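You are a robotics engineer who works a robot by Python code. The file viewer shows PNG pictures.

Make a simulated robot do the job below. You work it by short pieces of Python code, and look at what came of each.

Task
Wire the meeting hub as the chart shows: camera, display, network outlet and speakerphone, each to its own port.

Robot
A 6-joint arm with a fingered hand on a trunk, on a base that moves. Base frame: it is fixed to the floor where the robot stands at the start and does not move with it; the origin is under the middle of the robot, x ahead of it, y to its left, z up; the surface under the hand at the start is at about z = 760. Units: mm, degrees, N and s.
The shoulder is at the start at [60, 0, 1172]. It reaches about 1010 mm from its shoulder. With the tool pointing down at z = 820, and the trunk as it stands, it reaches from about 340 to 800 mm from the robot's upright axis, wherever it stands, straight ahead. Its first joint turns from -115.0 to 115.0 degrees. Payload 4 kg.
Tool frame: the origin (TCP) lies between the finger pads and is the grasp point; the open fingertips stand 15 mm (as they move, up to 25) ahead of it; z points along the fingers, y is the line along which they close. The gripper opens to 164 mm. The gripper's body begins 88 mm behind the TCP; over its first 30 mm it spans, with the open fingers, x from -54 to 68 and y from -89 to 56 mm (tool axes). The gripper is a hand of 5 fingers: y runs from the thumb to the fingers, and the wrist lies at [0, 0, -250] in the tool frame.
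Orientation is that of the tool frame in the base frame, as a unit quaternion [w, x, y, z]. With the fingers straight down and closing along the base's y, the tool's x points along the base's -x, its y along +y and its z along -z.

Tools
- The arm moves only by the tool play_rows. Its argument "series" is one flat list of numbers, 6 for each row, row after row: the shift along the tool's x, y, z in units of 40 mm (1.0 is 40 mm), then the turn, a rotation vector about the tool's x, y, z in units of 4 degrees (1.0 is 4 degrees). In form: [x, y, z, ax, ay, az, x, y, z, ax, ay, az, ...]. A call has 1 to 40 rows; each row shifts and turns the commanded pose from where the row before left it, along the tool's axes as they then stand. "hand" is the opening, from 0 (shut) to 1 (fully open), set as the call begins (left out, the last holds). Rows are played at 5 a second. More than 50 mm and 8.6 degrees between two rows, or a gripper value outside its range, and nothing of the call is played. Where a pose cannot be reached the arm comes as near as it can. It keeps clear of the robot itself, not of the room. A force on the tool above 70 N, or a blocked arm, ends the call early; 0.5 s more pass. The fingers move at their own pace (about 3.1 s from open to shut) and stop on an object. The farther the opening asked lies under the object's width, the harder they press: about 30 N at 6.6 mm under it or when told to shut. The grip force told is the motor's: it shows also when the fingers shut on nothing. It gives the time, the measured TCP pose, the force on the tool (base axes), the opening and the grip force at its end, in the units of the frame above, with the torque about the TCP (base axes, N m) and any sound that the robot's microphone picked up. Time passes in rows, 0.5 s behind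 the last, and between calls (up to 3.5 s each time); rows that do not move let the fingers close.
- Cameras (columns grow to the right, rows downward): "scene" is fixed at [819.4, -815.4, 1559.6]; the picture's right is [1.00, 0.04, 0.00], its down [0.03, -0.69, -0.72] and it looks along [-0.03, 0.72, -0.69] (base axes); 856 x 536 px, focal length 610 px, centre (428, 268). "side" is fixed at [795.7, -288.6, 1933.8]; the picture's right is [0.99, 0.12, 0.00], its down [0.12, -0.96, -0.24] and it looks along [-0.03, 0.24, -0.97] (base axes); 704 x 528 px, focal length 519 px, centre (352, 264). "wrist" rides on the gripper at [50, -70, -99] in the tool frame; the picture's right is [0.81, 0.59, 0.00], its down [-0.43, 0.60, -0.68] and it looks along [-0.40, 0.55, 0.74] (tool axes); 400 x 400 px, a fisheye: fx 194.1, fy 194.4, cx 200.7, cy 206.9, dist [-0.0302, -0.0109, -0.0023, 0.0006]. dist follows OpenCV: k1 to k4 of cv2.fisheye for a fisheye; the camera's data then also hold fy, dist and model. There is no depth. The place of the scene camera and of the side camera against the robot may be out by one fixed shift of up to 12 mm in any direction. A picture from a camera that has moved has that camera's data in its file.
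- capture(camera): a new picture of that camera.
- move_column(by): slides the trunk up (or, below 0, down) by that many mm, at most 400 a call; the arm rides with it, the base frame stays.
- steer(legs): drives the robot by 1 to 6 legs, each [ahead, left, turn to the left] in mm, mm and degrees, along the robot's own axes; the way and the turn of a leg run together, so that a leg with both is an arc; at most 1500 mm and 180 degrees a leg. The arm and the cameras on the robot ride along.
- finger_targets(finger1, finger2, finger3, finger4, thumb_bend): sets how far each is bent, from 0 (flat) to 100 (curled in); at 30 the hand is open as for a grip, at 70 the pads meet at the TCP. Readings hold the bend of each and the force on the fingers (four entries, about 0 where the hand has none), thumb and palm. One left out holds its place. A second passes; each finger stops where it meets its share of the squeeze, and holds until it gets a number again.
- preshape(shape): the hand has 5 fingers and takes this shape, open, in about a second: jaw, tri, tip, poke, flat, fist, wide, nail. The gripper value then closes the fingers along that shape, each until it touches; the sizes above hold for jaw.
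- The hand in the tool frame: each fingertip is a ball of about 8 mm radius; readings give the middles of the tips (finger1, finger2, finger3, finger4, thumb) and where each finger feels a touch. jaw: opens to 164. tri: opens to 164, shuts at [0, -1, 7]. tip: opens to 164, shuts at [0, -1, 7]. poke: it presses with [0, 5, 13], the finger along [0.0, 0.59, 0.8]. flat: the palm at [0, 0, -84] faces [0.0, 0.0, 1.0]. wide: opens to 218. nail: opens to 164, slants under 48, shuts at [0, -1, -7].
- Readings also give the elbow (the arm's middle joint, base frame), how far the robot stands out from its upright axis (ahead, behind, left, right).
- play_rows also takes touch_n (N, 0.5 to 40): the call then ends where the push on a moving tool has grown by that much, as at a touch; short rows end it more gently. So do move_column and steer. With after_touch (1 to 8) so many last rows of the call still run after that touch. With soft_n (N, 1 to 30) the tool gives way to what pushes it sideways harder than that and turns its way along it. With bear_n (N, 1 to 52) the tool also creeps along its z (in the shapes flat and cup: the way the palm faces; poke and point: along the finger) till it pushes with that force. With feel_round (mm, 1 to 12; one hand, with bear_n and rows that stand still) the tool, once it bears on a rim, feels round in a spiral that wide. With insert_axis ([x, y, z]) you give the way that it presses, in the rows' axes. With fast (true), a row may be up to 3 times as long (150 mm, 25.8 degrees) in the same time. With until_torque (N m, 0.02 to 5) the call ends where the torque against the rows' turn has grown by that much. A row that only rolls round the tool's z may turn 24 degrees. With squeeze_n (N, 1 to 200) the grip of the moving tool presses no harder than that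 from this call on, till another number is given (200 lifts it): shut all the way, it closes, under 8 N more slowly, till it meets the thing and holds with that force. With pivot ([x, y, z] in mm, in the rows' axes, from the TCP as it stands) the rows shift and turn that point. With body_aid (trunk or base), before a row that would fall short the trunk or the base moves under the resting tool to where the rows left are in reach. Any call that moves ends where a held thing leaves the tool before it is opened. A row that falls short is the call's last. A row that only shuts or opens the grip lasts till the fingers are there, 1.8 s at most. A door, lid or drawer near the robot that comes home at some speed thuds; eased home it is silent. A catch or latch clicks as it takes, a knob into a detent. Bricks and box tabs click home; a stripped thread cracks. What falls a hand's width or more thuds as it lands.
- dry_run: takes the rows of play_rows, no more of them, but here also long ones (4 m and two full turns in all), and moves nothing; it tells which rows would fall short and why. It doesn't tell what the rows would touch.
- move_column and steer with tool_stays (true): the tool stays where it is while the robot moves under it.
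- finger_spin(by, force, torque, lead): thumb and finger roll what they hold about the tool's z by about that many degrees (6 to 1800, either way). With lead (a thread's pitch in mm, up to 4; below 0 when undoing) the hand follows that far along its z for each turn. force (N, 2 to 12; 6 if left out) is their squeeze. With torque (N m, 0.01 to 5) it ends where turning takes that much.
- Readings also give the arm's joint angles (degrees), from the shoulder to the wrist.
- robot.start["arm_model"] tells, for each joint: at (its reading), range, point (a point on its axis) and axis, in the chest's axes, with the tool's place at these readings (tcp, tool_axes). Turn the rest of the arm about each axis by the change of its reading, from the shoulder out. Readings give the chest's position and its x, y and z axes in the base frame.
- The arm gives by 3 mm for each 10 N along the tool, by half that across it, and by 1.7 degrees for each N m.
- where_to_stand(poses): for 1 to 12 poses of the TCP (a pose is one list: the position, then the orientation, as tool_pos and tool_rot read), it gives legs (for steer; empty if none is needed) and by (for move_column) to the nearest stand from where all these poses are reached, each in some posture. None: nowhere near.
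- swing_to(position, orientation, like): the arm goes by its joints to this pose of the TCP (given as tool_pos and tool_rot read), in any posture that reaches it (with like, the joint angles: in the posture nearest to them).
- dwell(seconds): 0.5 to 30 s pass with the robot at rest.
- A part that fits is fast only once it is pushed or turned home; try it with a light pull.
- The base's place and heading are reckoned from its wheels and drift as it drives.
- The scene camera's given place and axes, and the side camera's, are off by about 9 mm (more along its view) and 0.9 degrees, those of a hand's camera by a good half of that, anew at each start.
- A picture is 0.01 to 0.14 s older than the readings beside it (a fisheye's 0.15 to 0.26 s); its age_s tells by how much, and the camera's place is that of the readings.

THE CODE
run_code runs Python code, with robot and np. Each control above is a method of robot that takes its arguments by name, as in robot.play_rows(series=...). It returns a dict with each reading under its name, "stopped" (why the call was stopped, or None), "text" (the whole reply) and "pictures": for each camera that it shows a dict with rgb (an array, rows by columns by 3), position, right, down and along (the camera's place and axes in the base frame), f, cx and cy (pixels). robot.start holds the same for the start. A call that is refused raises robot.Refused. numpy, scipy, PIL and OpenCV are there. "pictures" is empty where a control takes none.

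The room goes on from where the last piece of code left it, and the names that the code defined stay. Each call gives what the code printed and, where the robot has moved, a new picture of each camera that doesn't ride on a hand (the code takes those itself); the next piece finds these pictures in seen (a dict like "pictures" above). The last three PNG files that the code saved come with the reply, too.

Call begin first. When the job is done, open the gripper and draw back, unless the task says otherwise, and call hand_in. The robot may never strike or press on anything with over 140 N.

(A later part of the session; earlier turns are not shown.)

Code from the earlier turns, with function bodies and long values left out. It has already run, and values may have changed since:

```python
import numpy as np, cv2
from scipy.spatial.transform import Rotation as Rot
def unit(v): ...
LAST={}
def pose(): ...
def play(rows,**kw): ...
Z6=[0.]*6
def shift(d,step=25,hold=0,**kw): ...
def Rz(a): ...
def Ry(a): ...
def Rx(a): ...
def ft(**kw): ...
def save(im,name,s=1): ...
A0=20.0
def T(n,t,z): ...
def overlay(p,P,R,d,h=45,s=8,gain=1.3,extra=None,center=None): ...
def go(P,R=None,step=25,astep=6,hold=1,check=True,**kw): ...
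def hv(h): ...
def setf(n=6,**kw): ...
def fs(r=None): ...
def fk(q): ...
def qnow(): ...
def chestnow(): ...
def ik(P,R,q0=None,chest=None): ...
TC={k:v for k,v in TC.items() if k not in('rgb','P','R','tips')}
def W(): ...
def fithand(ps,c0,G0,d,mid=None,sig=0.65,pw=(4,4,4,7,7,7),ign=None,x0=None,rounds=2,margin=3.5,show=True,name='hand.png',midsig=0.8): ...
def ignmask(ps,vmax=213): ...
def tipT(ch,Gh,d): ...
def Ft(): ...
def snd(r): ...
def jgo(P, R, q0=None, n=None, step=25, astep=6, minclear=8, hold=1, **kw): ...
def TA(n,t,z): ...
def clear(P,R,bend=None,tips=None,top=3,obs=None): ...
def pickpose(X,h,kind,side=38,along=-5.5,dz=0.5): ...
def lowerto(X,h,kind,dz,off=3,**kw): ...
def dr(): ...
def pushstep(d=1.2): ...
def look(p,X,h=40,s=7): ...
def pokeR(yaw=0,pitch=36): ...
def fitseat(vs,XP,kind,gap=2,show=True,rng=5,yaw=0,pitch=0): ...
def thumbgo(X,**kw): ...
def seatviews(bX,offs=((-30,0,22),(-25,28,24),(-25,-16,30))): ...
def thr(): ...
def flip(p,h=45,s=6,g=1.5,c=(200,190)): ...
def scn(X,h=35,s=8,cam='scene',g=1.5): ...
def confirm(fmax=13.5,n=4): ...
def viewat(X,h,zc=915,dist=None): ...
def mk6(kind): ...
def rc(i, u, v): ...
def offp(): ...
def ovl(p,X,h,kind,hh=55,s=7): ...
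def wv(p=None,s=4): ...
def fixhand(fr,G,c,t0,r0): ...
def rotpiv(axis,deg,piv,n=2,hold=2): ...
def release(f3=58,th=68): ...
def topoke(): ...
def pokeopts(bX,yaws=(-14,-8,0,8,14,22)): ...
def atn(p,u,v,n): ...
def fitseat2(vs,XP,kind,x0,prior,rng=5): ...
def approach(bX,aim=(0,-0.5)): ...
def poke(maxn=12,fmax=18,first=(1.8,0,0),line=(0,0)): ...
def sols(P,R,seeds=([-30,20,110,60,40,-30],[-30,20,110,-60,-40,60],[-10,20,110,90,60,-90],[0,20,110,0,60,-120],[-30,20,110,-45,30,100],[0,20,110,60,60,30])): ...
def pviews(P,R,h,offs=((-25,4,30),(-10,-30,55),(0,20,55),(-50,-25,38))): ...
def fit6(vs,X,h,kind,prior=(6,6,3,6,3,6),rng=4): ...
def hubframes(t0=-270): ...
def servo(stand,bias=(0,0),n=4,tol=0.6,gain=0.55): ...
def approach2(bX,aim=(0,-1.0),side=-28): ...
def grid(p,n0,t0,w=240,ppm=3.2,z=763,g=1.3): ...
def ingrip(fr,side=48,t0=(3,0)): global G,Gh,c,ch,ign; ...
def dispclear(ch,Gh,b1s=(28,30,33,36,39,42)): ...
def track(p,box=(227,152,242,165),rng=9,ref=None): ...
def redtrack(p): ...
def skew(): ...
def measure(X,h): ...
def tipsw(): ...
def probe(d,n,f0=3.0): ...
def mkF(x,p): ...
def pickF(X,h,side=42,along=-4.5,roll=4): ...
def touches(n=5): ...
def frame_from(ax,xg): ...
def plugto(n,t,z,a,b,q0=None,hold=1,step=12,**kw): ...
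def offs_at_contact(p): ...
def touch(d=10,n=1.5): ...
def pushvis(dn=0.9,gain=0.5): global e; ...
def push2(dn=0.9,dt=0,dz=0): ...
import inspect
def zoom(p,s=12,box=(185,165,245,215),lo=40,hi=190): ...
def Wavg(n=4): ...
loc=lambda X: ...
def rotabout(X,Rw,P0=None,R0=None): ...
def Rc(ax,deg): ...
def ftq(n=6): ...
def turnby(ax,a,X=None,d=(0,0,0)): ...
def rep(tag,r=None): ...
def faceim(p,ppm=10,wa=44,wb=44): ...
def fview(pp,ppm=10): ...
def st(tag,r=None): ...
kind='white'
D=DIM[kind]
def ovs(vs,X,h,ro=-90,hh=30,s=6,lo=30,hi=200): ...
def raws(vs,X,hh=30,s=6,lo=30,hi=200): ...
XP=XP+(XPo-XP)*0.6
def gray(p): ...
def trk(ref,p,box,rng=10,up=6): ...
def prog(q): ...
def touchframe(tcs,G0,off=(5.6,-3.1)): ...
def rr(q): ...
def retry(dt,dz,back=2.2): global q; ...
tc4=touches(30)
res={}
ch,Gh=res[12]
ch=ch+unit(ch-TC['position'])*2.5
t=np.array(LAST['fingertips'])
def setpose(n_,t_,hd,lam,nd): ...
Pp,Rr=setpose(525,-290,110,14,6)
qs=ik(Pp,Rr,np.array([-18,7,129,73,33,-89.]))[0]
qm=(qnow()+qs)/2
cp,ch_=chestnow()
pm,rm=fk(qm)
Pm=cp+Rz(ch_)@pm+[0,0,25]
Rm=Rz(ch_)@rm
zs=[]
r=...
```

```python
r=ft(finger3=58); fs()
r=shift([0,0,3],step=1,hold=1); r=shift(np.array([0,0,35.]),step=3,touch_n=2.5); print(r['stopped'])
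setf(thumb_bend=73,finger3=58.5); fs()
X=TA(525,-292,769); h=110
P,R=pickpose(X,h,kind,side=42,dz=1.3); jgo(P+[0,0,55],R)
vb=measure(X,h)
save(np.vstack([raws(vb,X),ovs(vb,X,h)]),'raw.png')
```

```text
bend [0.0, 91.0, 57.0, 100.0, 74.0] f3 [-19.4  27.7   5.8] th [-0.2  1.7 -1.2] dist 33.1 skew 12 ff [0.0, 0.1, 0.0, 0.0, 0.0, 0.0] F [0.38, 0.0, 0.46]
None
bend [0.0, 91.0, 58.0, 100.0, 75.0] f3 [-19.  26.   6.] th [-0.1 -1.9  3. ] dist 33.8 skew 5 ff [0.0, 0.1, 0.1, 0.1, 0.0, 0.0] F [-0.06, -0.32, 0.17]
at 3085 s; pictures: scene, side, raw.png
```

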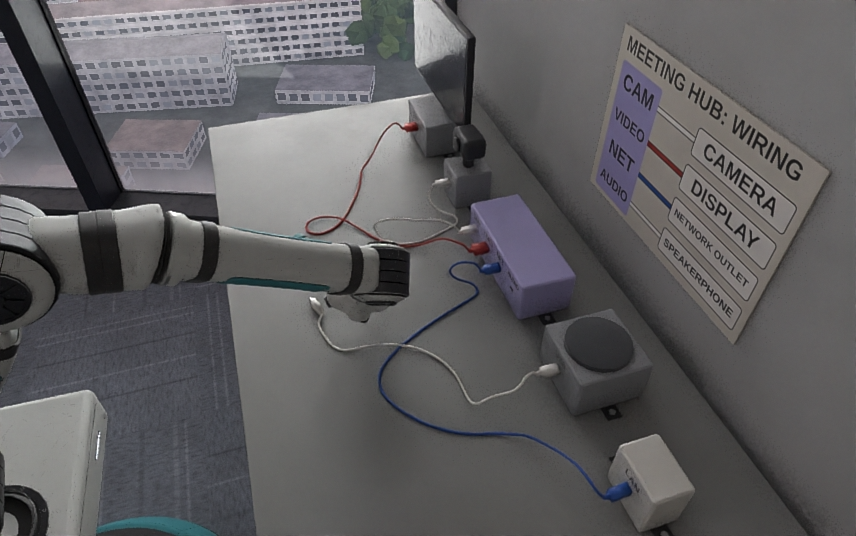

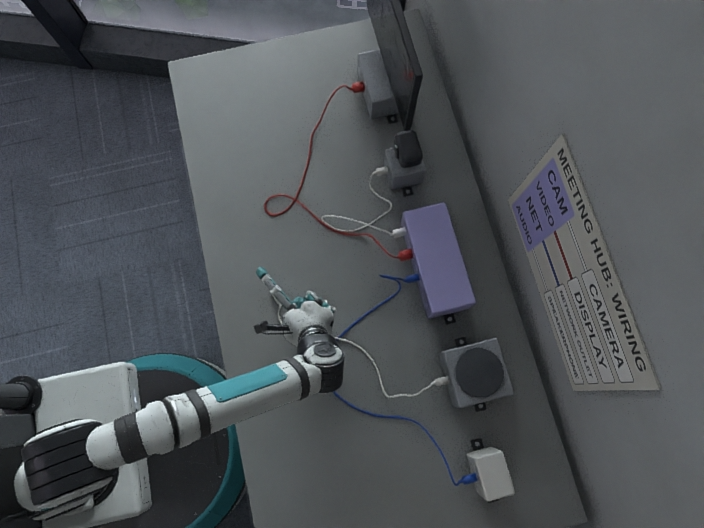

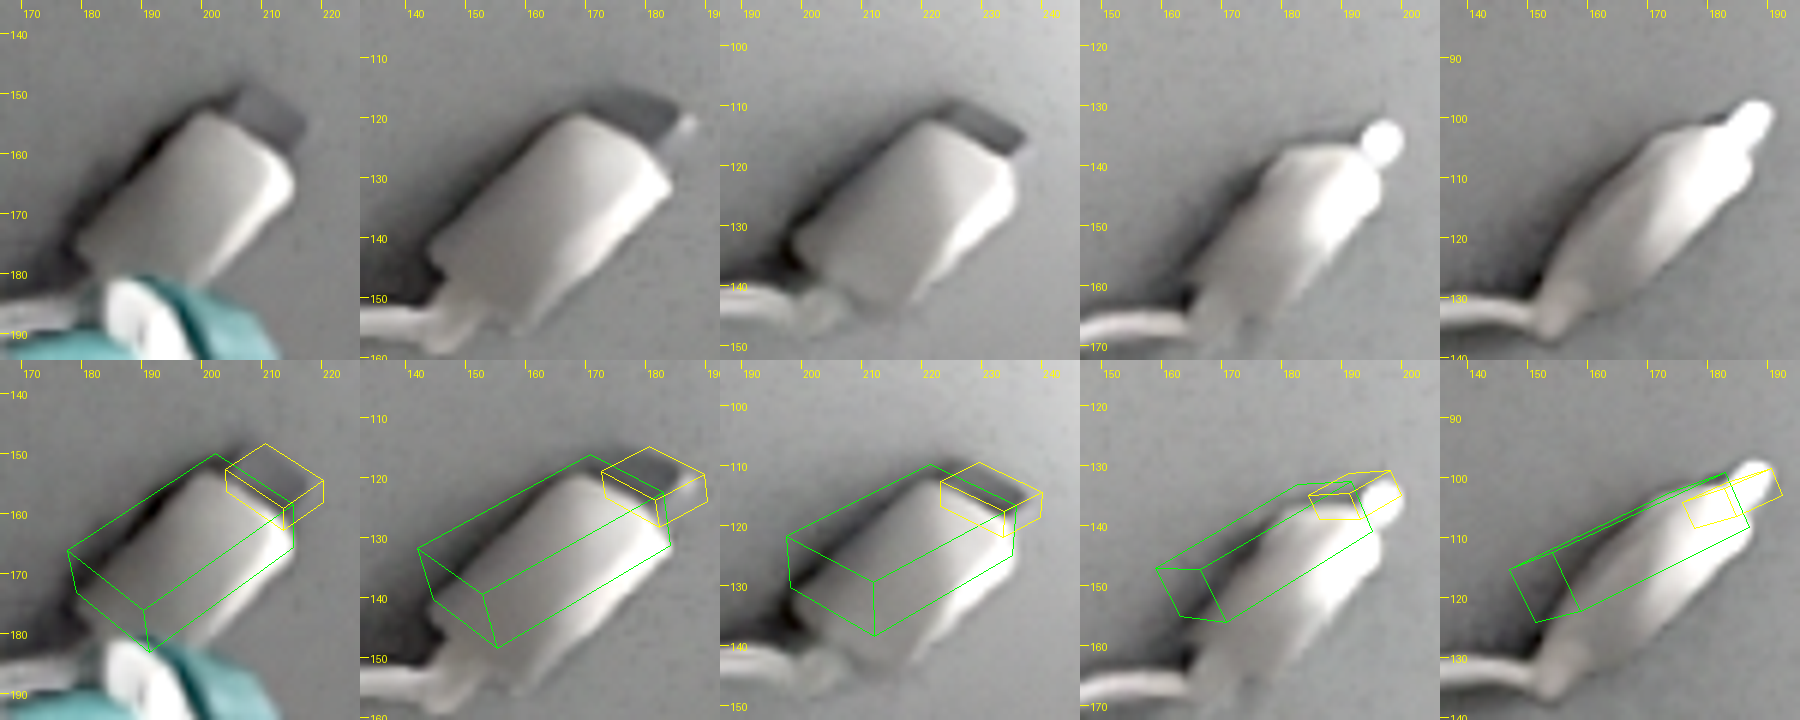

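```python
X1=X+Rz(h)@np.array([-3,-5,0.]); h1=h+20
x6=fit6(vb,X1,h1,kind,prior=(4,4,0.7,6,2,5),rng=3)
x6=fit6(vb,x6[:3],x6[3],kind,prior=(4,4,0.7,6,2,5),rng=2)
```

```text
n 246 med abs 0.4 rms 0.74
[596.5  -78.62 769.08 129.51  -0.5   -3.03] [ 530.76 -292.67  769.08]
n 248 med abs 0.4 rms 0.75
[596.51 -78.62 769.07 129.56  -0.58  -3.18] [ 530.77 -292.66  769.07]
at 3085 s; pictures: fit.png
```

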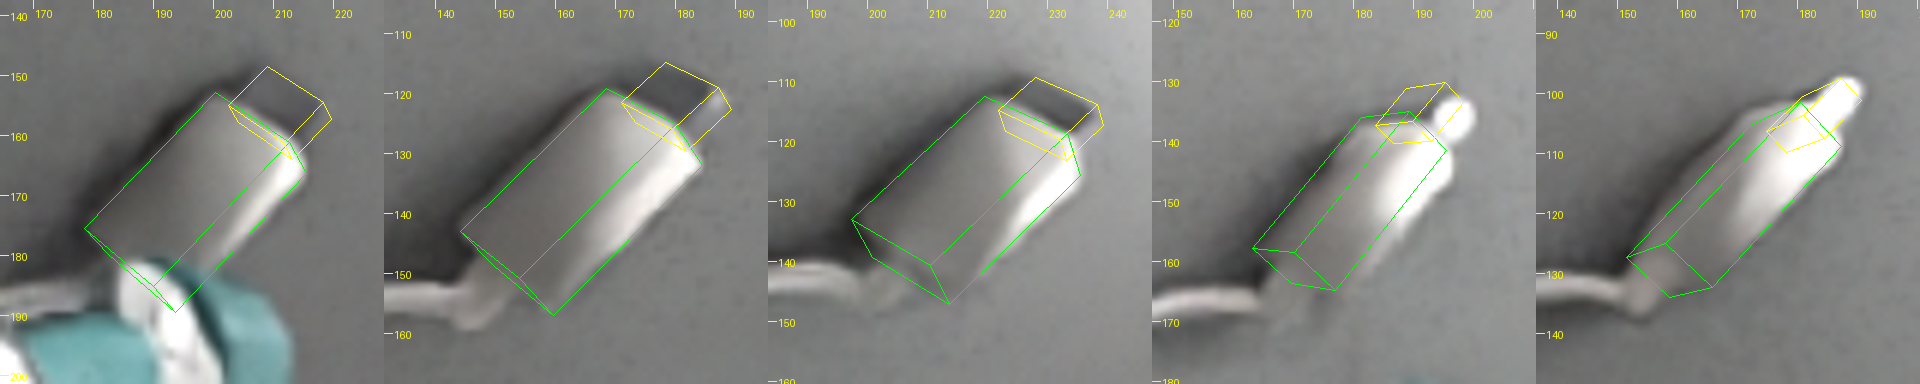

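```python
X=np.array([x6[0],x6[1],769.2]); h=x6[3]
P,R=pickpose(X,h,kind,side=42,dz=1.0,along=-4.5); print(ik(P,R,np.array([-17,10,126,69,39,-80.]))[0].round())
jgo(P+[0,0,55],R,np.array([-17,5,124,60,42,-75.])); play([Z6],squeeze_n=30); setf(thumb_bend=73.5,finger3=58.5); fs()
P,R=lowerto(X,h,kind,1.0,off=3.5,side=42,along=-4.5); print(tipsw(),Ft().round(1)); fs()
q=W(); save(np.hstack([zoom(q,8,(160,145,260,245),20,220),overlay(q,X,Rz(h)@Rx(-90),D,h=50,s=8,gain=1.2)]),'z.png')
```

```text
[-13.  17. 116.  59.  52. -75.]
bend [0.0, 91.0, 58.0, 100.0, 75.0] f3 [-19.  26.   6.] th [-0.1 -1.9  3. ] dist 33.8 skew 5 ff [0.0, 0.1, 0.0, 0.1, 0.0, 0.1] F [-0.06, -0.36, 0.04]
lowered None off [-1.27  3.57  0.38] [0.0, 0.0, 0.0, 0.0, 0.1, 0.1]
off [0.85 1.43 0.48]
[array([ -8. , -21.6,   4.4]), array([-3.6, 11.7,  0.6])] [-0.1 -0.6  0. ]
bend [0.0, 91.0, 58.0, 100.0, 75.0] f3 [-19.  26.   6.] th [-0.1 -1.9  3. ] dist 33.8 skew 5 ff [0.0, 0.1, 0.1, 0.0, 0.0, 0.1] F [0.1, -0.58, 0.02]
at 3096 s; pictures: scene, side, z.png
```

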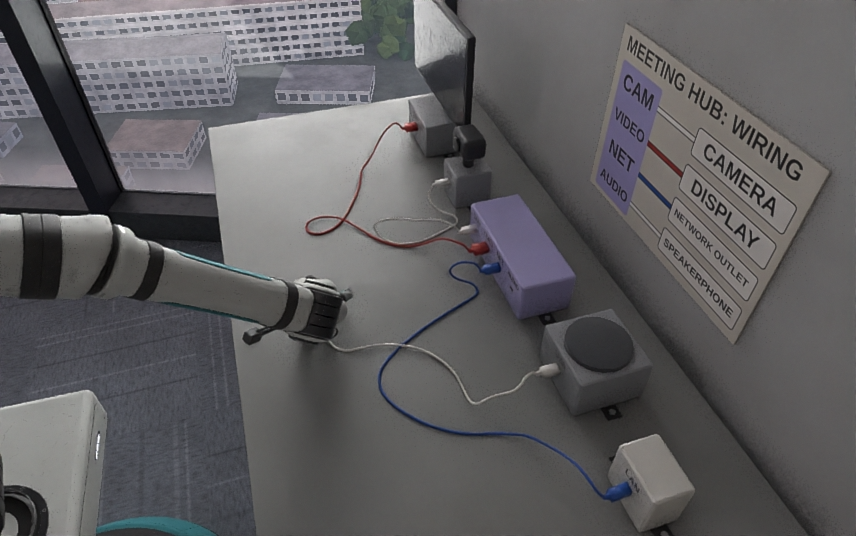

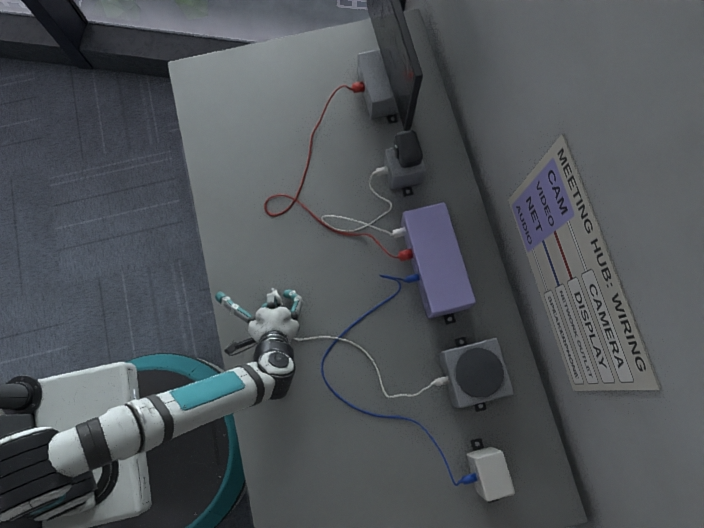

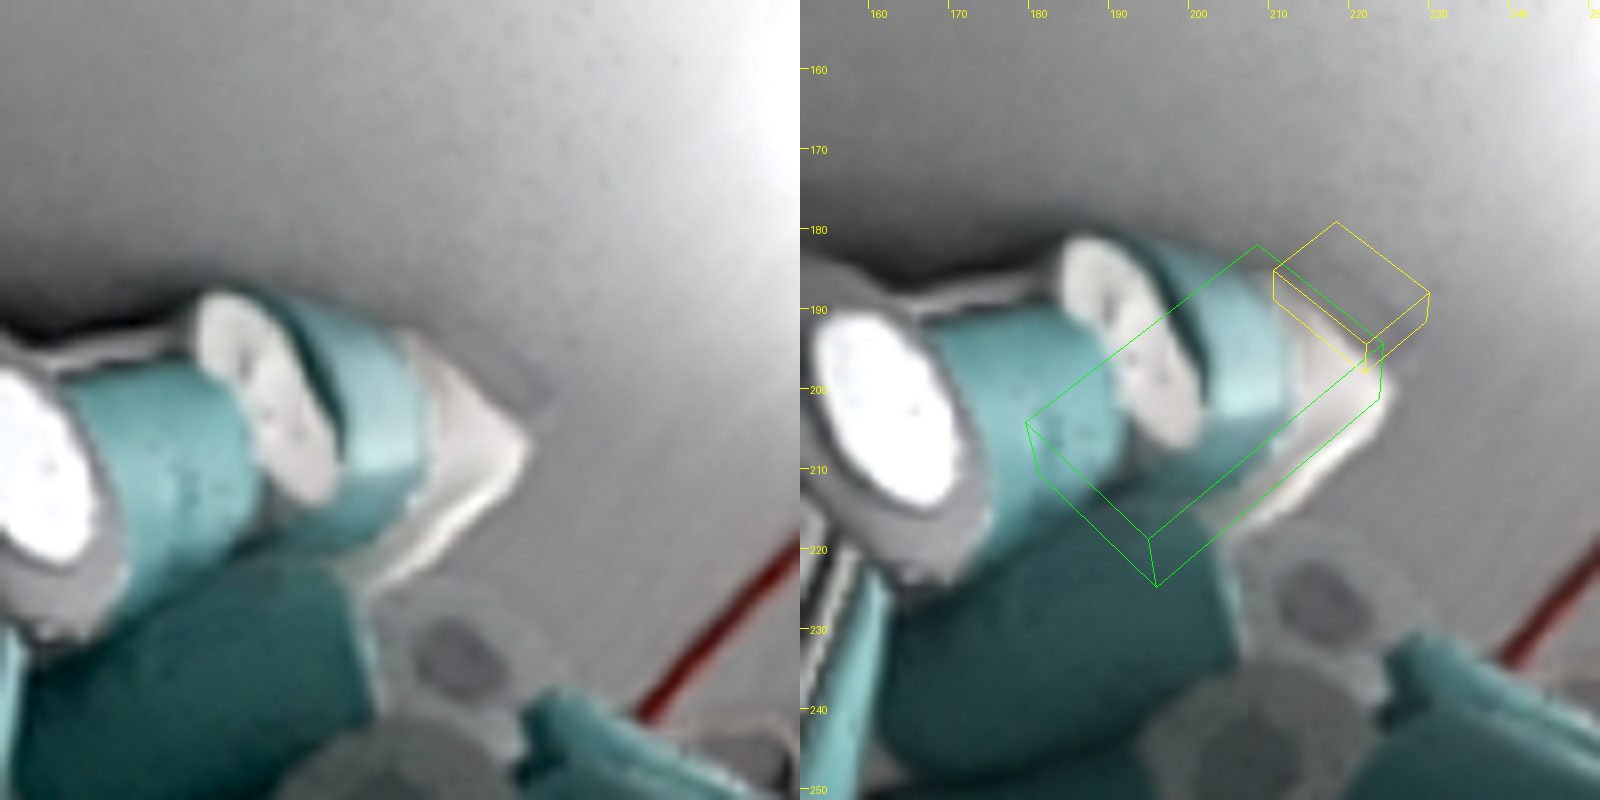

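```python
r=shift(hv(h)*-1.2,step=.6,hold=2); print(tipsw(),Ft().round(1))
zs=[]
for b in (62,64,65,66):
    r=ft(finger3=b); r=play([Z6]*3); fs(); print('   ',tipsw(),LAST.get('touch')); zs.append(zoom(W(),5,(165,160,250,240),20,250))
save(np.hstack(zs),'z.png')
```

```text
[array([ -8. , -22.2,   4.4]), array([-3.6, 11.2,  0.6])] [0.1 0.3 0.6]
bend [0.0, 91.0, 62.0, 100.0, 75.0] f3 [-15.1  20.8   5.7] th [-0.1 -1.9  3. ] dist 27.3 skew 6 ff [0.0, 0.0, 0.0, 0.0, 0.1, 0.0] F [-0.17, 0.21, 0.06]
    [array([ -6.7, -15.8,   3.6]), array([-3.6, 11.2,  0.5])] None
bend [0.0, 91.0, 63.0, 100.0, 82.0] f3 [-11.7  17.1   7.7] th [-0.5  0.8 -3.1] dist 22.5 skew 29 ff [0.1, 0.0, 3.5, 0.1, 3.6, 0.1] F [-0.21, -0.13, -0.01]
    [array([ -3.9, -11.5,   1.8]), array([-7.1, 10.3,  6.1])] [None, None, [-8.7, 12.6, 5.3], None, [-5.1, 3.7, 5.3]]
bend [0.0, 91.0, 65.0, 100.0, 76.0] f3 [-9.5 13.8  7.3] th [ 0.1 -3.7  5.1] dist 20.1 skew 6 ff [0.0, 0.1, 6.1, 0.0, 5.5, 0.1] F [0.47, 0.62, 3.24]
    [array([-3.4, -9.2,  2.6]), array([-2.4, 10.6, -0.7])] [None, None, [-7.3, 9.0, 5.7], None, [-2.5, 1.2, 5.6]]
bend [0.0, 91.0, 65.0, 100.0, 73.0] f3 [-12.3  13.4   6.8] th [-0.1 -2.1  2. ] dist 20.3 skew 14 ff [0.1, 0.0, 6.7, 0.0, 6.1, 0.0] F [-0.01, 0.6, 1.34]
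    [array([-6.4, -9. ,  1.6]), array([-4.7, 11.2,  2.5])] [None, None, [-7.9, 9.5, 5.8], None, [-2.6, 2.9, 3.0]]
at 3104 s; pictures: scene, side, z.png
```

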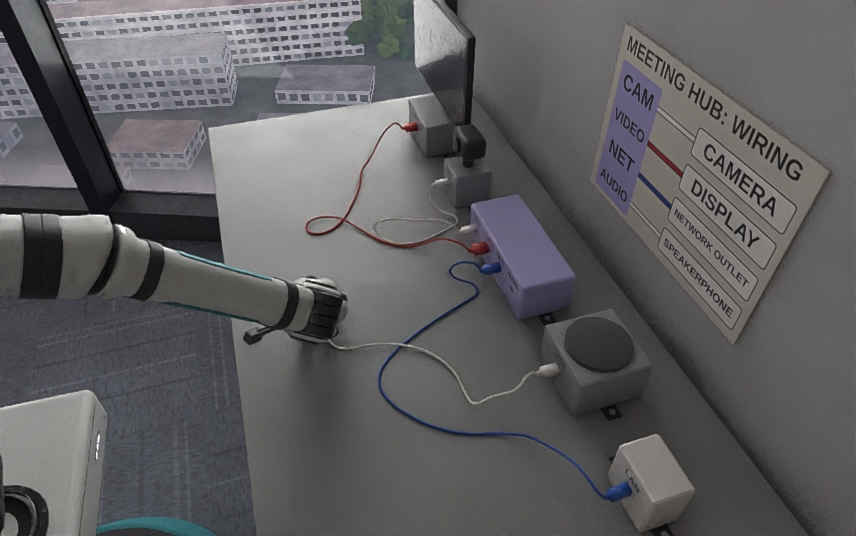

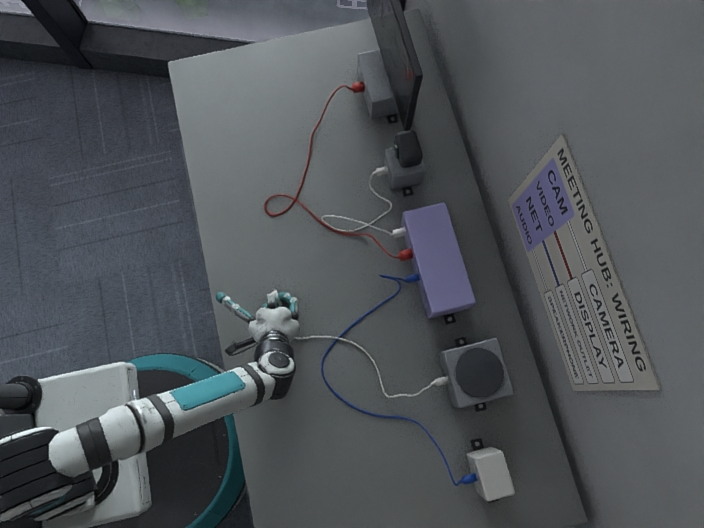

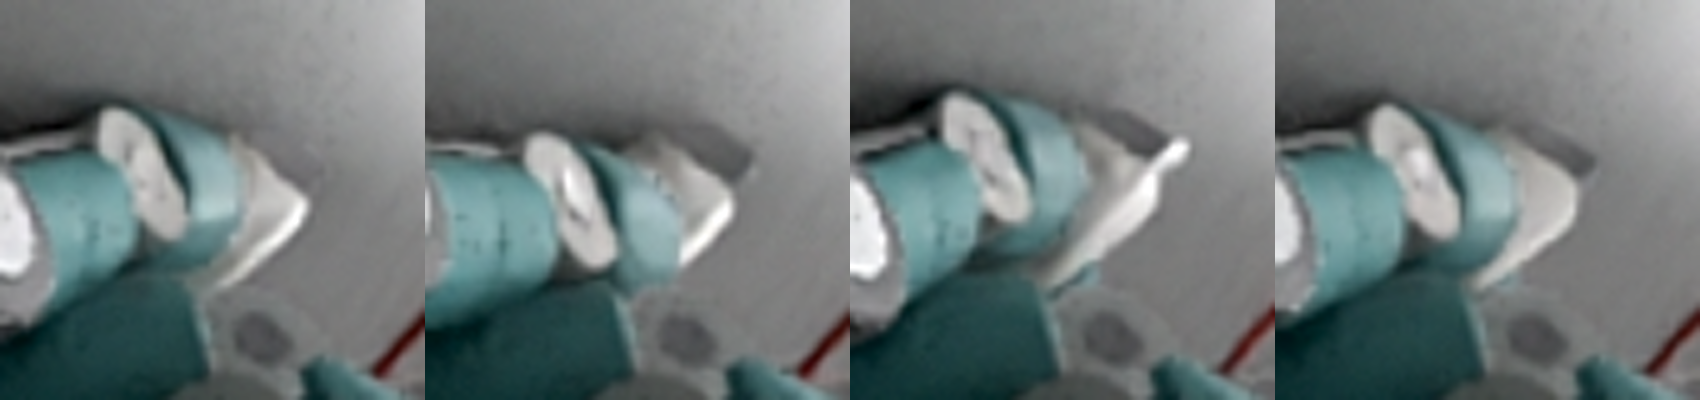

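```python
zs=[]
r=ft(finger3=67); r=play([Z6]*4); fs(); print('   ',tipsw(),LAST.get('touch')); zs.append(zoom(W(),5,(165,160,250,240),20,250))
r=play([Z6]*8); fs(); zs.append(zoom(W(),5,(165,160,250,240),20,250))
r=shift([0,0,5],step=1.5,hold=3); fs(); zs.append(zoom(W(),5,(165,160,250,240),20,250))
play([Z6]*10); fs(); fr=[Wavg(2),Wavg(2)]; zs.append(zoom(fr[0],5,(165,160,250,240),20,250))
save(np.hstack(zs),'z.png'); tc=touches(20); print(tc)
P,R=pose(); G0=R.T@Rz(h)@Rx(-90); c0=R.T@(X+[0,0,5]-P); ign=ignmask(fr)
ch,Gh,xx=fithand(fr,c0,G0,D,mid=tc.mean(0),ign=ign,pw=(4,4,4,10,10,6))
t=np.array(LAST['fingertips']); print('f3',Gh.T@(t[2]-ch),'th',Gh.T@(t[4]-ch),[(Gh.T@(x-ch)).round(1) for x in tc])
tp=tipT(ch,Gh,D); Ri=Rz(A0)@Gh.T; print(clear(XP+T(6,0,0)-Ri@tp,Ri,top=6))
```

```text
bend [0.0, 91.0, 65.0, 100.0, 75.0] f3 [-8.3 13.8  9.2] th [ 0.3 -2.4  4.3] dist 19.0 skew 15 ff [0.0, 0.1, 8.8, 0.0, 8.3, 0.2] F [-0.11, 0.25, 1.89]
    [array([-2.3, -7.5,  1.2]), array([-3.5, 11.4,  0.2])] [None, None, [-5.1, 10.9, 8.0], None, [-3.2, 1.3, 5.5]]
bend [0.0, 91.0, 65.0, 100.0, 75.0] f3 [-8.3 13.8  9.2] th [ 0.3 -2.4  4.3] dist 19.0 skew 15 ff [0.2, 0.0, 8.9, 0.1, 8.4, 0.0] F [0.01, 0.29, 1.57]
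bend [0.0, 91.0, 65.0, 100.0, 75.0] f3 [-8.3 13.8  9.2] th [ 0.3 -2.4  4.3] dist 19.0 skew 15 ff [0.1, 0.0, 8.2, 0.0, 8.1, 0.1] F [0.0, -0.13, -0.19]
bend [0.0, 91.0, 65.0, 100.0, 75.0] f3 [-8.3 13.8  9.2] th [ 0.3 -2.4  4.3] dist 19.0 skew 15 ff [0.0, 0.0, 8.1, 0.0, 8.1, 0.0] F [0.04, 0.01, 0.03]
[[-5.89  9.91  7.89]
 [-3.03  1.97  6.02]]
x [  5.28   5.01  -3.03 -10.93  -6.48  -4.17] sd [0.29 0.22 0.5  0.38 0.51 0.32] cost 1105.6 903
f3 [-7.69 -4.76 -4.88] th [-6.68 -7.35 13.9 ] [array([-7.2, -5.7, -0.2]), array([-7.5, -5.8,  8.4])]
[('table', 'f3prox', 2.1), ('table', 'f3mid', 2.1), ('table', 'f3tip', 15.8), ('hub', 'f5tip', 15.8), ('hub', 'f3tip', 16.8), ('table', 'body', 19.5)]
at 3117 s; pictures: scene, side, z.png, hand.png
```

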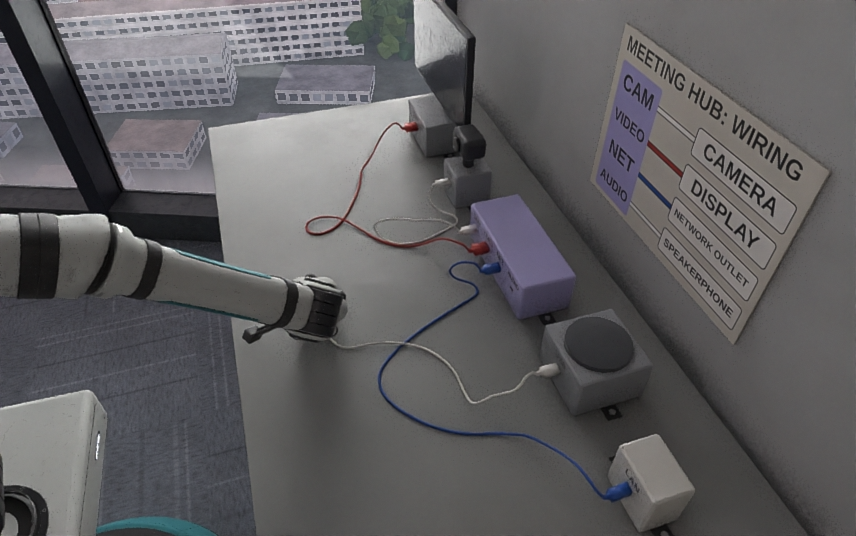

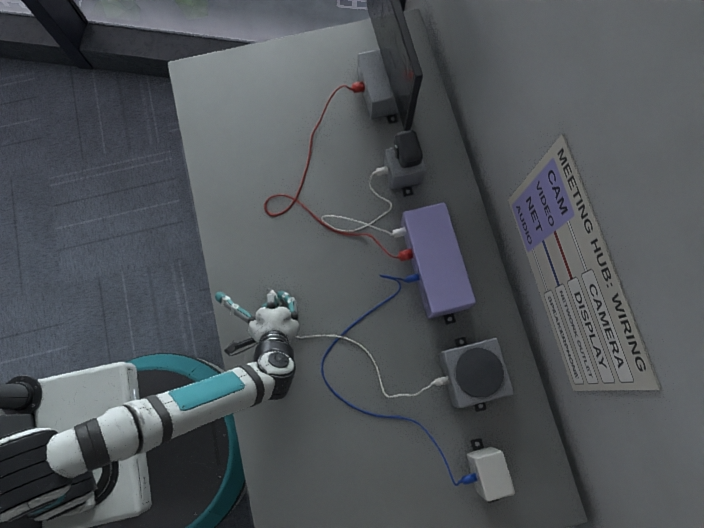

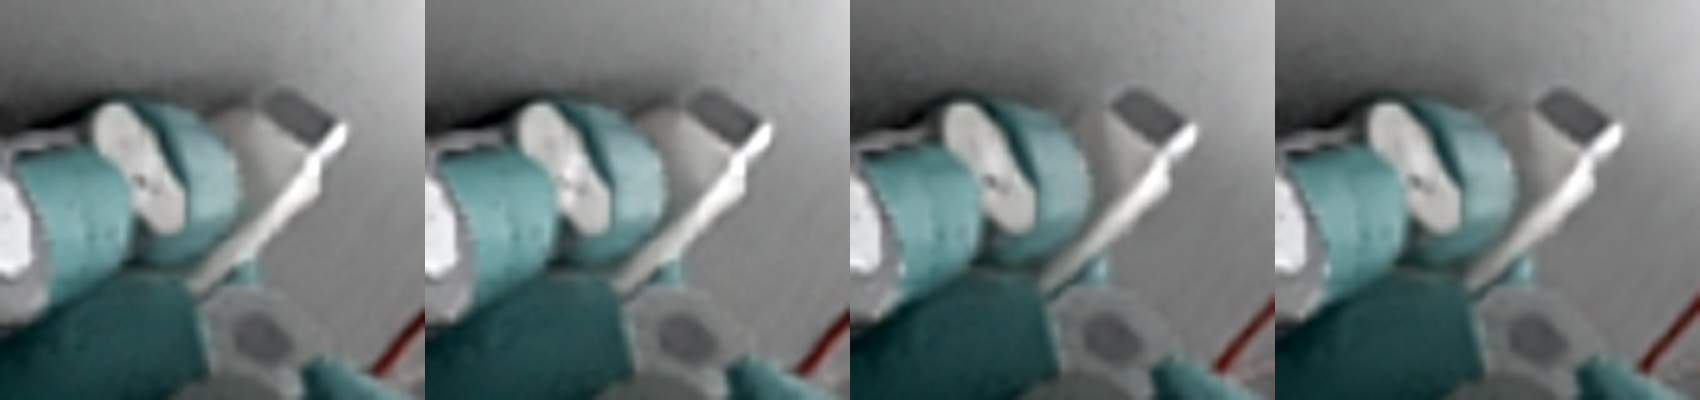

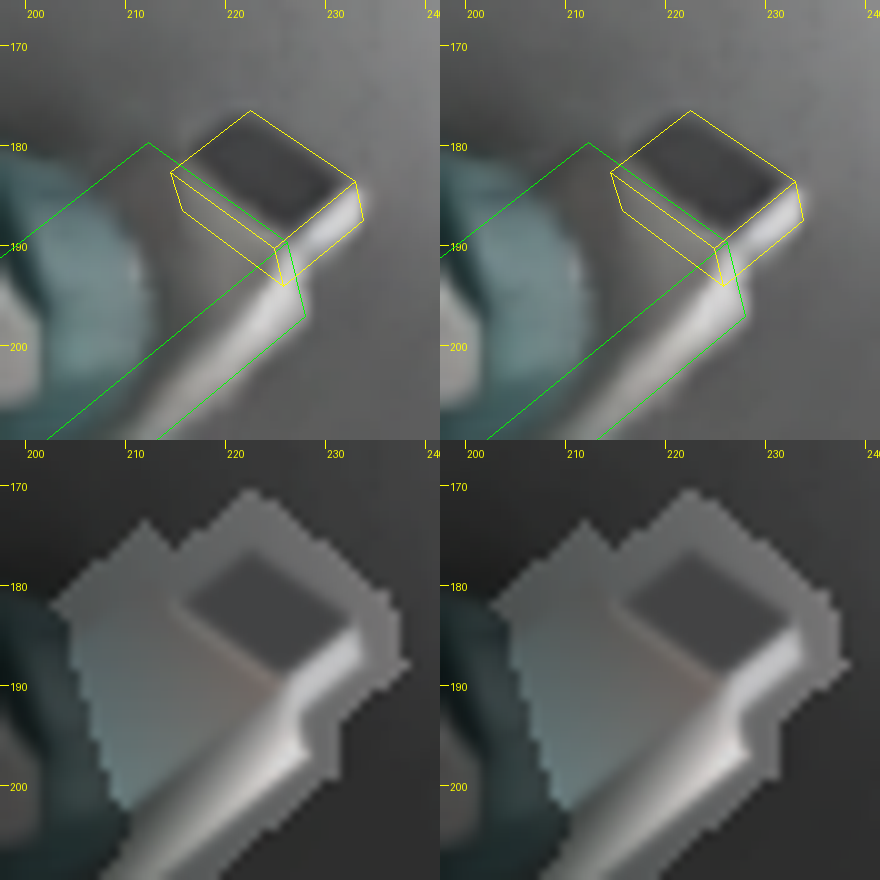

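```python
m=tc.mean(0); u=unit(TC['position']-ch); s_=(Gh.T@(m-ch))[2]/(Gh.T@u)[2]; c0=ch+u*s_
cc,GG,xx=fithand(fr,c0,Gh,D,mid=m,ign=ign,pw=(4,4,.3,10,10,6),midsig=0.1)
print(np.degrees(Rot.from_matrix(Gh.T@GG).as_rotvec()).round(1)); ch,Gh=cc,GG
t=np.array(LAST['fingertips']); print('f3',Gh.T@(t[2]-ch),'th',Gh.T@(t[4]-ch),[(Gh.T@(x-ch)).round(1) for x in tc])
tp=tipT(ch,Gh,D)
for ro,pi_ in ((0,0),(-3,0),(0,3),(-3,2),(-5,2)):
    Rn=Rz(A0)@Rx(ro)@Ry(pi_)@Gh.T; print(ro,pi_,clear(XP+T(6,0,-0.7)-Rn@tp,Rn,top=5))
print(XP[2]); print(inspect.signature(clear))
for nm in ('links','handpts','fingerpts','jointpts','capsules'):
    if nm in globals(): print(nm)
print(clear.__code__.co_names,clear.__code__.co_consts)
```

```text
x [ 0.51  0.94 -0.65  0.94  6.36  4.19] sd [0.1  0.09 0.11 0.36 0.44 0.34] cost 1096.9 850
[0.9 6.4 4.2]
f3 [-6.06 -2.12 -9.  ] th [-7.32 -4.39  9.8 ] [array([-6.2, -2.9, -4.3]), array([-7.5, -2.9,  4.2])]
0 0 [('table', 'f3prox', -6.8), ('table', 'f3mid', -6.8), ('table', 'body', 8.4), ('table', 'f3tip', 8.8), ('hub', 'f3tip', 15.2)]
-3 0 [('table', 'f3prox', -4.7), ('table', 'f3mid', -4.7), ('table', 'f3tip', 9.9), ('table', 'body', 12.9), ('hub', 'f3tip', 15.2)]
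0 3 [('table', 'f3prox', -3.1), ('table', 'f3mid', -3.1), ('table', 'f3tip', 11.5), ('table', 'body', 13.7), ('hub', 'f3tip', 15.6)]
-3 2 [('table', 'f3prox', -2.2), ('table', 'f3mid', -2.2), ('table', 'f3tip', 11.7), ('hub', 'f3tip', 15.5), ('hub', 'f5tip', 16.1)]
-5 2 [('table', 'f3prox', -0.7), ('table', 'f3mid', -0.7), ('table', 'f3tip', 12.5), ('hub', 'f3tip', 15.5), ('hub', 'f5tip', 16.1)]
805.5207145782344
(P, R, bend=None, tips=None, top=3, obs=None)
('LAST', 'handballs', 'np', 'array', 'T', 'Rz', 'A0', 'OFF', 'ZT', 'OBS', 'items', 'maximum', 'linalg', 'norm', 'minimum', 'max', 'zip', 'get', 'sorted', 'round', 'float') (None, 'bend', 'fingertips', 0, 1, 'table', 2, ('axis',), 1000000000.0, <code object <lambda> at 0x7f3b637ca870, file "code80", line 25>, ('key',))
at 3117 s; pictures: hand.png
```

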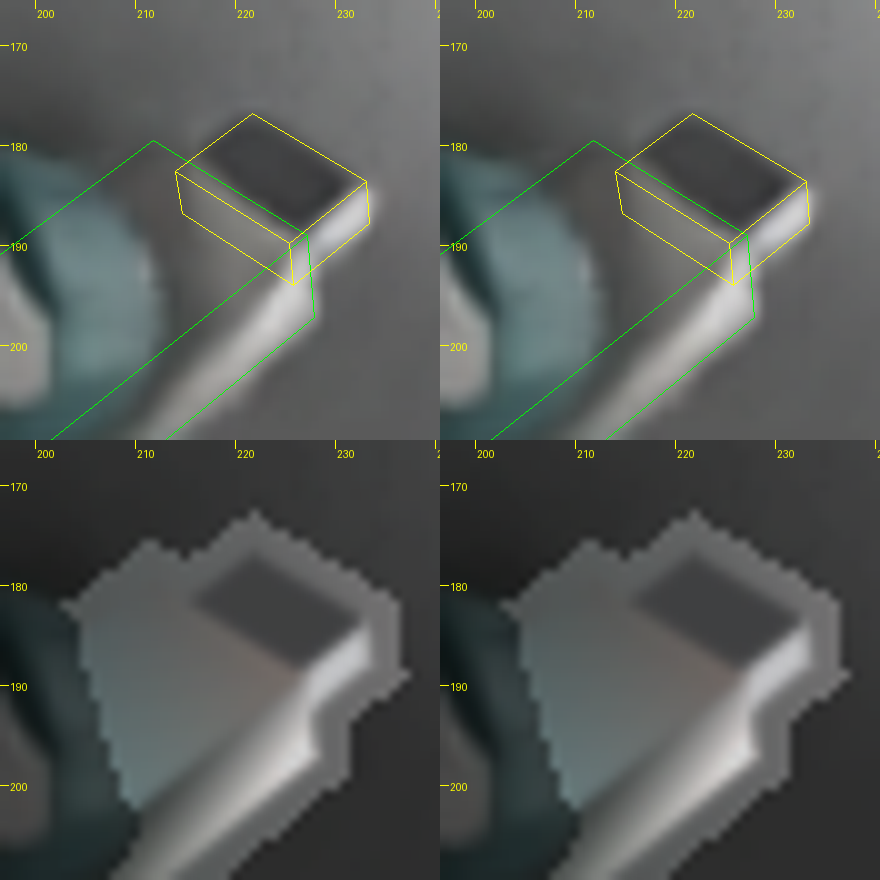

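```python
r=shift([0,0,-3.5],step=.7,hold=2); fs()
zs=[]
def gstate():
    t=np.array(LAST['fingertips']); m=Gh.T@(t[2]-t[4]); print('    ball line in old plug frame: along %.1f across %.1f'%(np.degrees(np.arctan2(m[0],-m[2])),np.degrees(np.arctan2(m[1],-m[2]))))
gstate(); zs.append(zoom(W(),6,(165,160,250,240),20,250))
r=ft(finger3=68.5); r=play([Z6]*5); fs(); gstate(); print('   ',tipsw(),LAST.get('touch')); zs.append(zoom(W(),6,(165,160,250,240),20,250))
save(np.hstack(zs),'z.png')
```

```text
bend [0.0, 91.0, 65.0, 100.0, 75.0] f3 [-8.3 13.8  9.2] th [ 0.3 -2.4  4.3] dist 19.0 skew 15 ff [0.1, 0.0, 8.1, 0.0, 8.1, 0.0] F [0.34, -0.2, 0.11]
    ball line in old plug frame: along 3.8 across 6.9
bend [0.0, 91.0, 64.0, 100.0, 75.0] f3 [-8.9 15.   8.8] th [ 0.1 -1.4  2.2] dist 19.8 skew 19 ff [0.1, 0.1, 9.9, 0.0, 9.9, 0.1] F [0.07, 0.06, 0.21]
    ball line in old plug frame: along 6.2 across 10.8
    [array([-2.5, -9.4,  2.7]), array([-4.5, 10.4,  2.9])] [None, None, [-7.4, 11.8, 7.4], None, [-3.1, 3.1, 4.5]]
at 3121 s; pictures: scene, side, z.png
```

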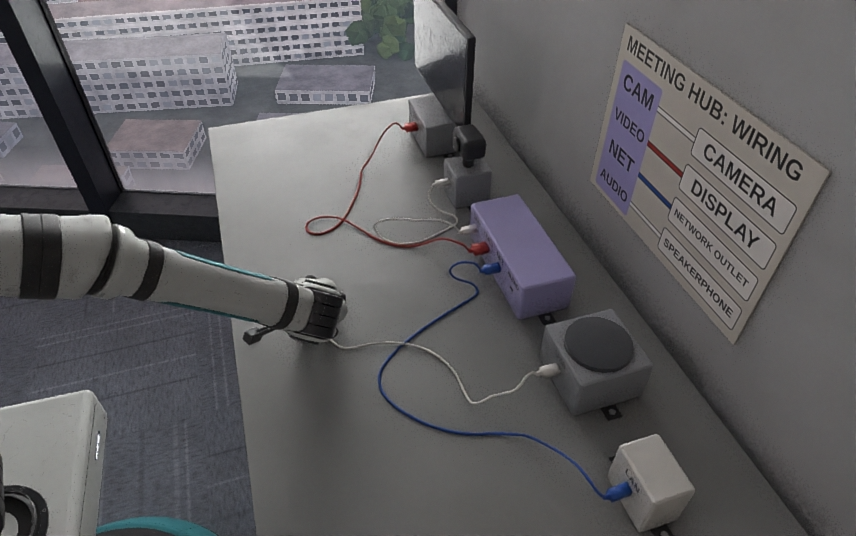

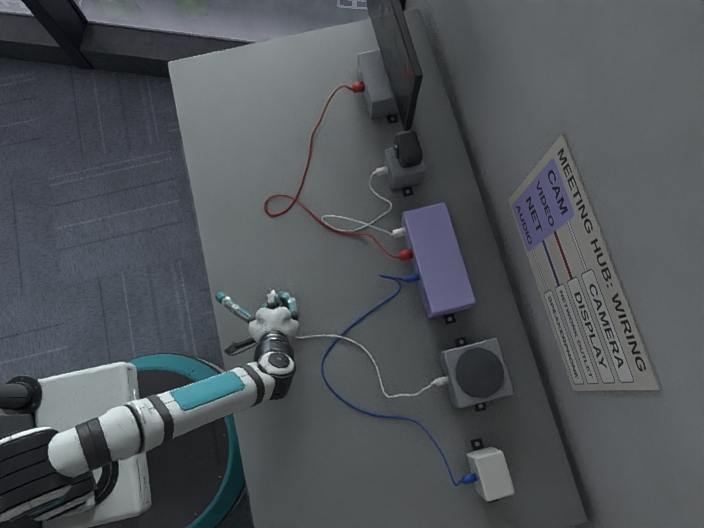

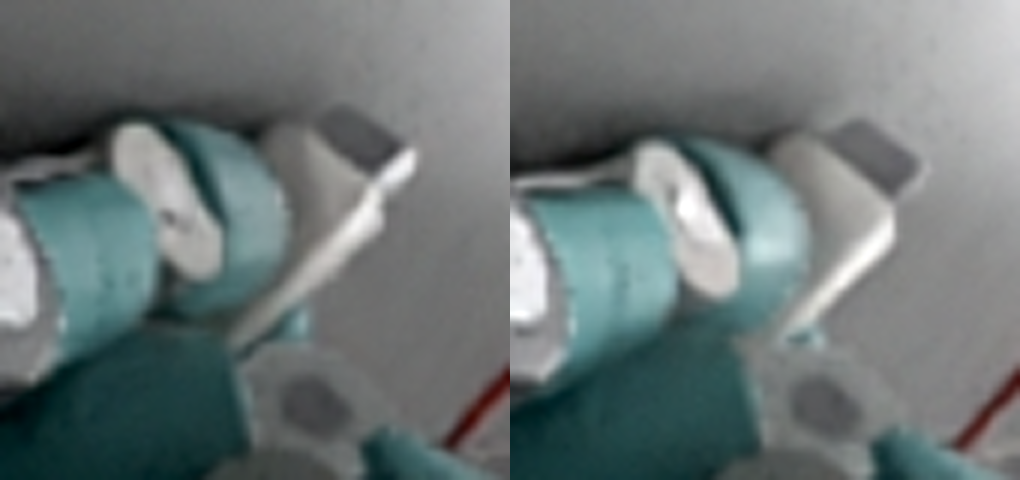

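```python
r=shift([0,0,6],step=1.5,hold=3); fs(); play([Z6]*10); fs(); fr=[Wavg(3),Wavg(3)]
tc=touches(40); fs(); m=tc.mean(0); ign=ignmask(fr); chA,GhA=ch.copy(),Gh.copy()
def fitc(frames,c0,G0,pw=(4,4,.3,10,10,6),show=False):
    u=unit(TC['position']-c0)
    for it in range(2):
        s_=(G0.T@(m-c0))[2]/(G0.T@u)[2]; c1=c0+u*s_
        c0,G0,xx=fithand(frames,c1,G0,D,mid=m,ign=ign,pw=pw,midsig=0.1,show=show and it==1)
    t=np.array(LAST['fingertips']); tpn=tipT(c0,G0,D); Rn=Rz(A0)@G0.T
    print('   =>',np.degrees(Rot.from_matrix(GhA.T@G0).as_rotvec()).round(1),'f3',(G0.T@(t[2]-c0)).round(1),'th',(G0.T@(t[4]-c0)).round(1),[(G0.T@(x-c0)).round(1) for x in tc],clear(XP+T(6,0,-0.7)-Rn@tpn,Rn,top=1))
    return c0,G0
res=[fitc(fr,chA,GhA@Rx(6)@Ry(-8)@Rz(-4),show=True),fitc(fr,chA,GhA@Rx(10)@Ry(0)),fitc(fr,chA,GhA@Rx(3)@Ry(-12)@Rz(-7))]
```

```text
bend [0.0, 91.0, 64.0, 100.0, 75.0] f3 [-8.9 15.   8.8] th [ 0.1 -1.4  2.2] dist 19.8 skew 19 ff [0.0, 0.0, 9.9, 0.0, 9.9, 0.1] F [0.13, 0.27, -0.33]
bend [0.0, 91.0, 64.0, 100.0, 75.0] f3 [-8.9 15.   8.8] th [ 0.1 -1.4  2.2] dist 19.8 skew 19 ff [0.0, 0.0, 9.8, 0.1, 10.0, 0.0] F [-0.04, 0.0, -0.2]
bend [0.0, 91.0, 64.0, 100.0, 75.0] f3 [-8.9 15.   8.8] th [ 0.1 -1.4  2.2] dist 19.8 skew 19 ff [0.0, 0.0, 10.0, 0.1, 9.9, 0.0] F [-0.21, 0.03, 0.12]
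x [-1.15 -2.29 -0.74  0.03  7.54  7.09] sd [0.11 0.08 0.12 0.56 0.56 0.33] cost 681.7 776
x [ 0.09  0.01 -0.04  0.12  0.39  0.2 ] sd [0.13 0.07 0.11 0.56 0.56 0.34] cost 676.1 770
   => [ 6.2 -0.2  3.3] f3 [-5.3 -1.  -9.2] th [-7.5 -2.5 10.5] [array([-6.1, -1.5, -4.6]), array([-6.6, -1. ,  4.6])] [('table', 'f3prox', -2.3)]
x [-1.43 -2.62 -0.1  -3.8   0.06  3.3 ] sd [0.13 0.07 0.11 0.56 0.57 0.32] cost 676.9 774
x [ 0.01  0.   -0.01 -0.01  0.01  0.02] sd [0.13 0.07 0.11 0.56 0.56 0.34] cost 676.1 770
   => [ 6.2 -0.2  3.3] f3 [-5.3 -1.  -9.2] th [-7.5 -2.5 10.5] [array([-6.1, -1.5, -4.6]), array([-6.7, -1. ,  4.6])] [('table', 'f3prox', -2.3)]
x [-1.09 -2.13 -1.02  2.62 11.42  9.63] sd [0.1  0.08 0.12 0.56 0.56 0.34] cost 686.1 776
x [ 0.13  0.02 -0.06  0.19  0.61  0.31] sd [0.13 0.07 0.11 0.56 0.56 0.34] cost 676.1 770
   => [ 6.2 -0.2  3.3] f3 [-5.3 -1.  -9.2] th [-7.5 -2.5 10.5] [array([-6.1, -1.5, -4.6]), array([-6.6, -1. ,  4.6])] [('table', 'f3prox', -2.3)]
at 3137 s; pictures: scene, side, hand.png
```

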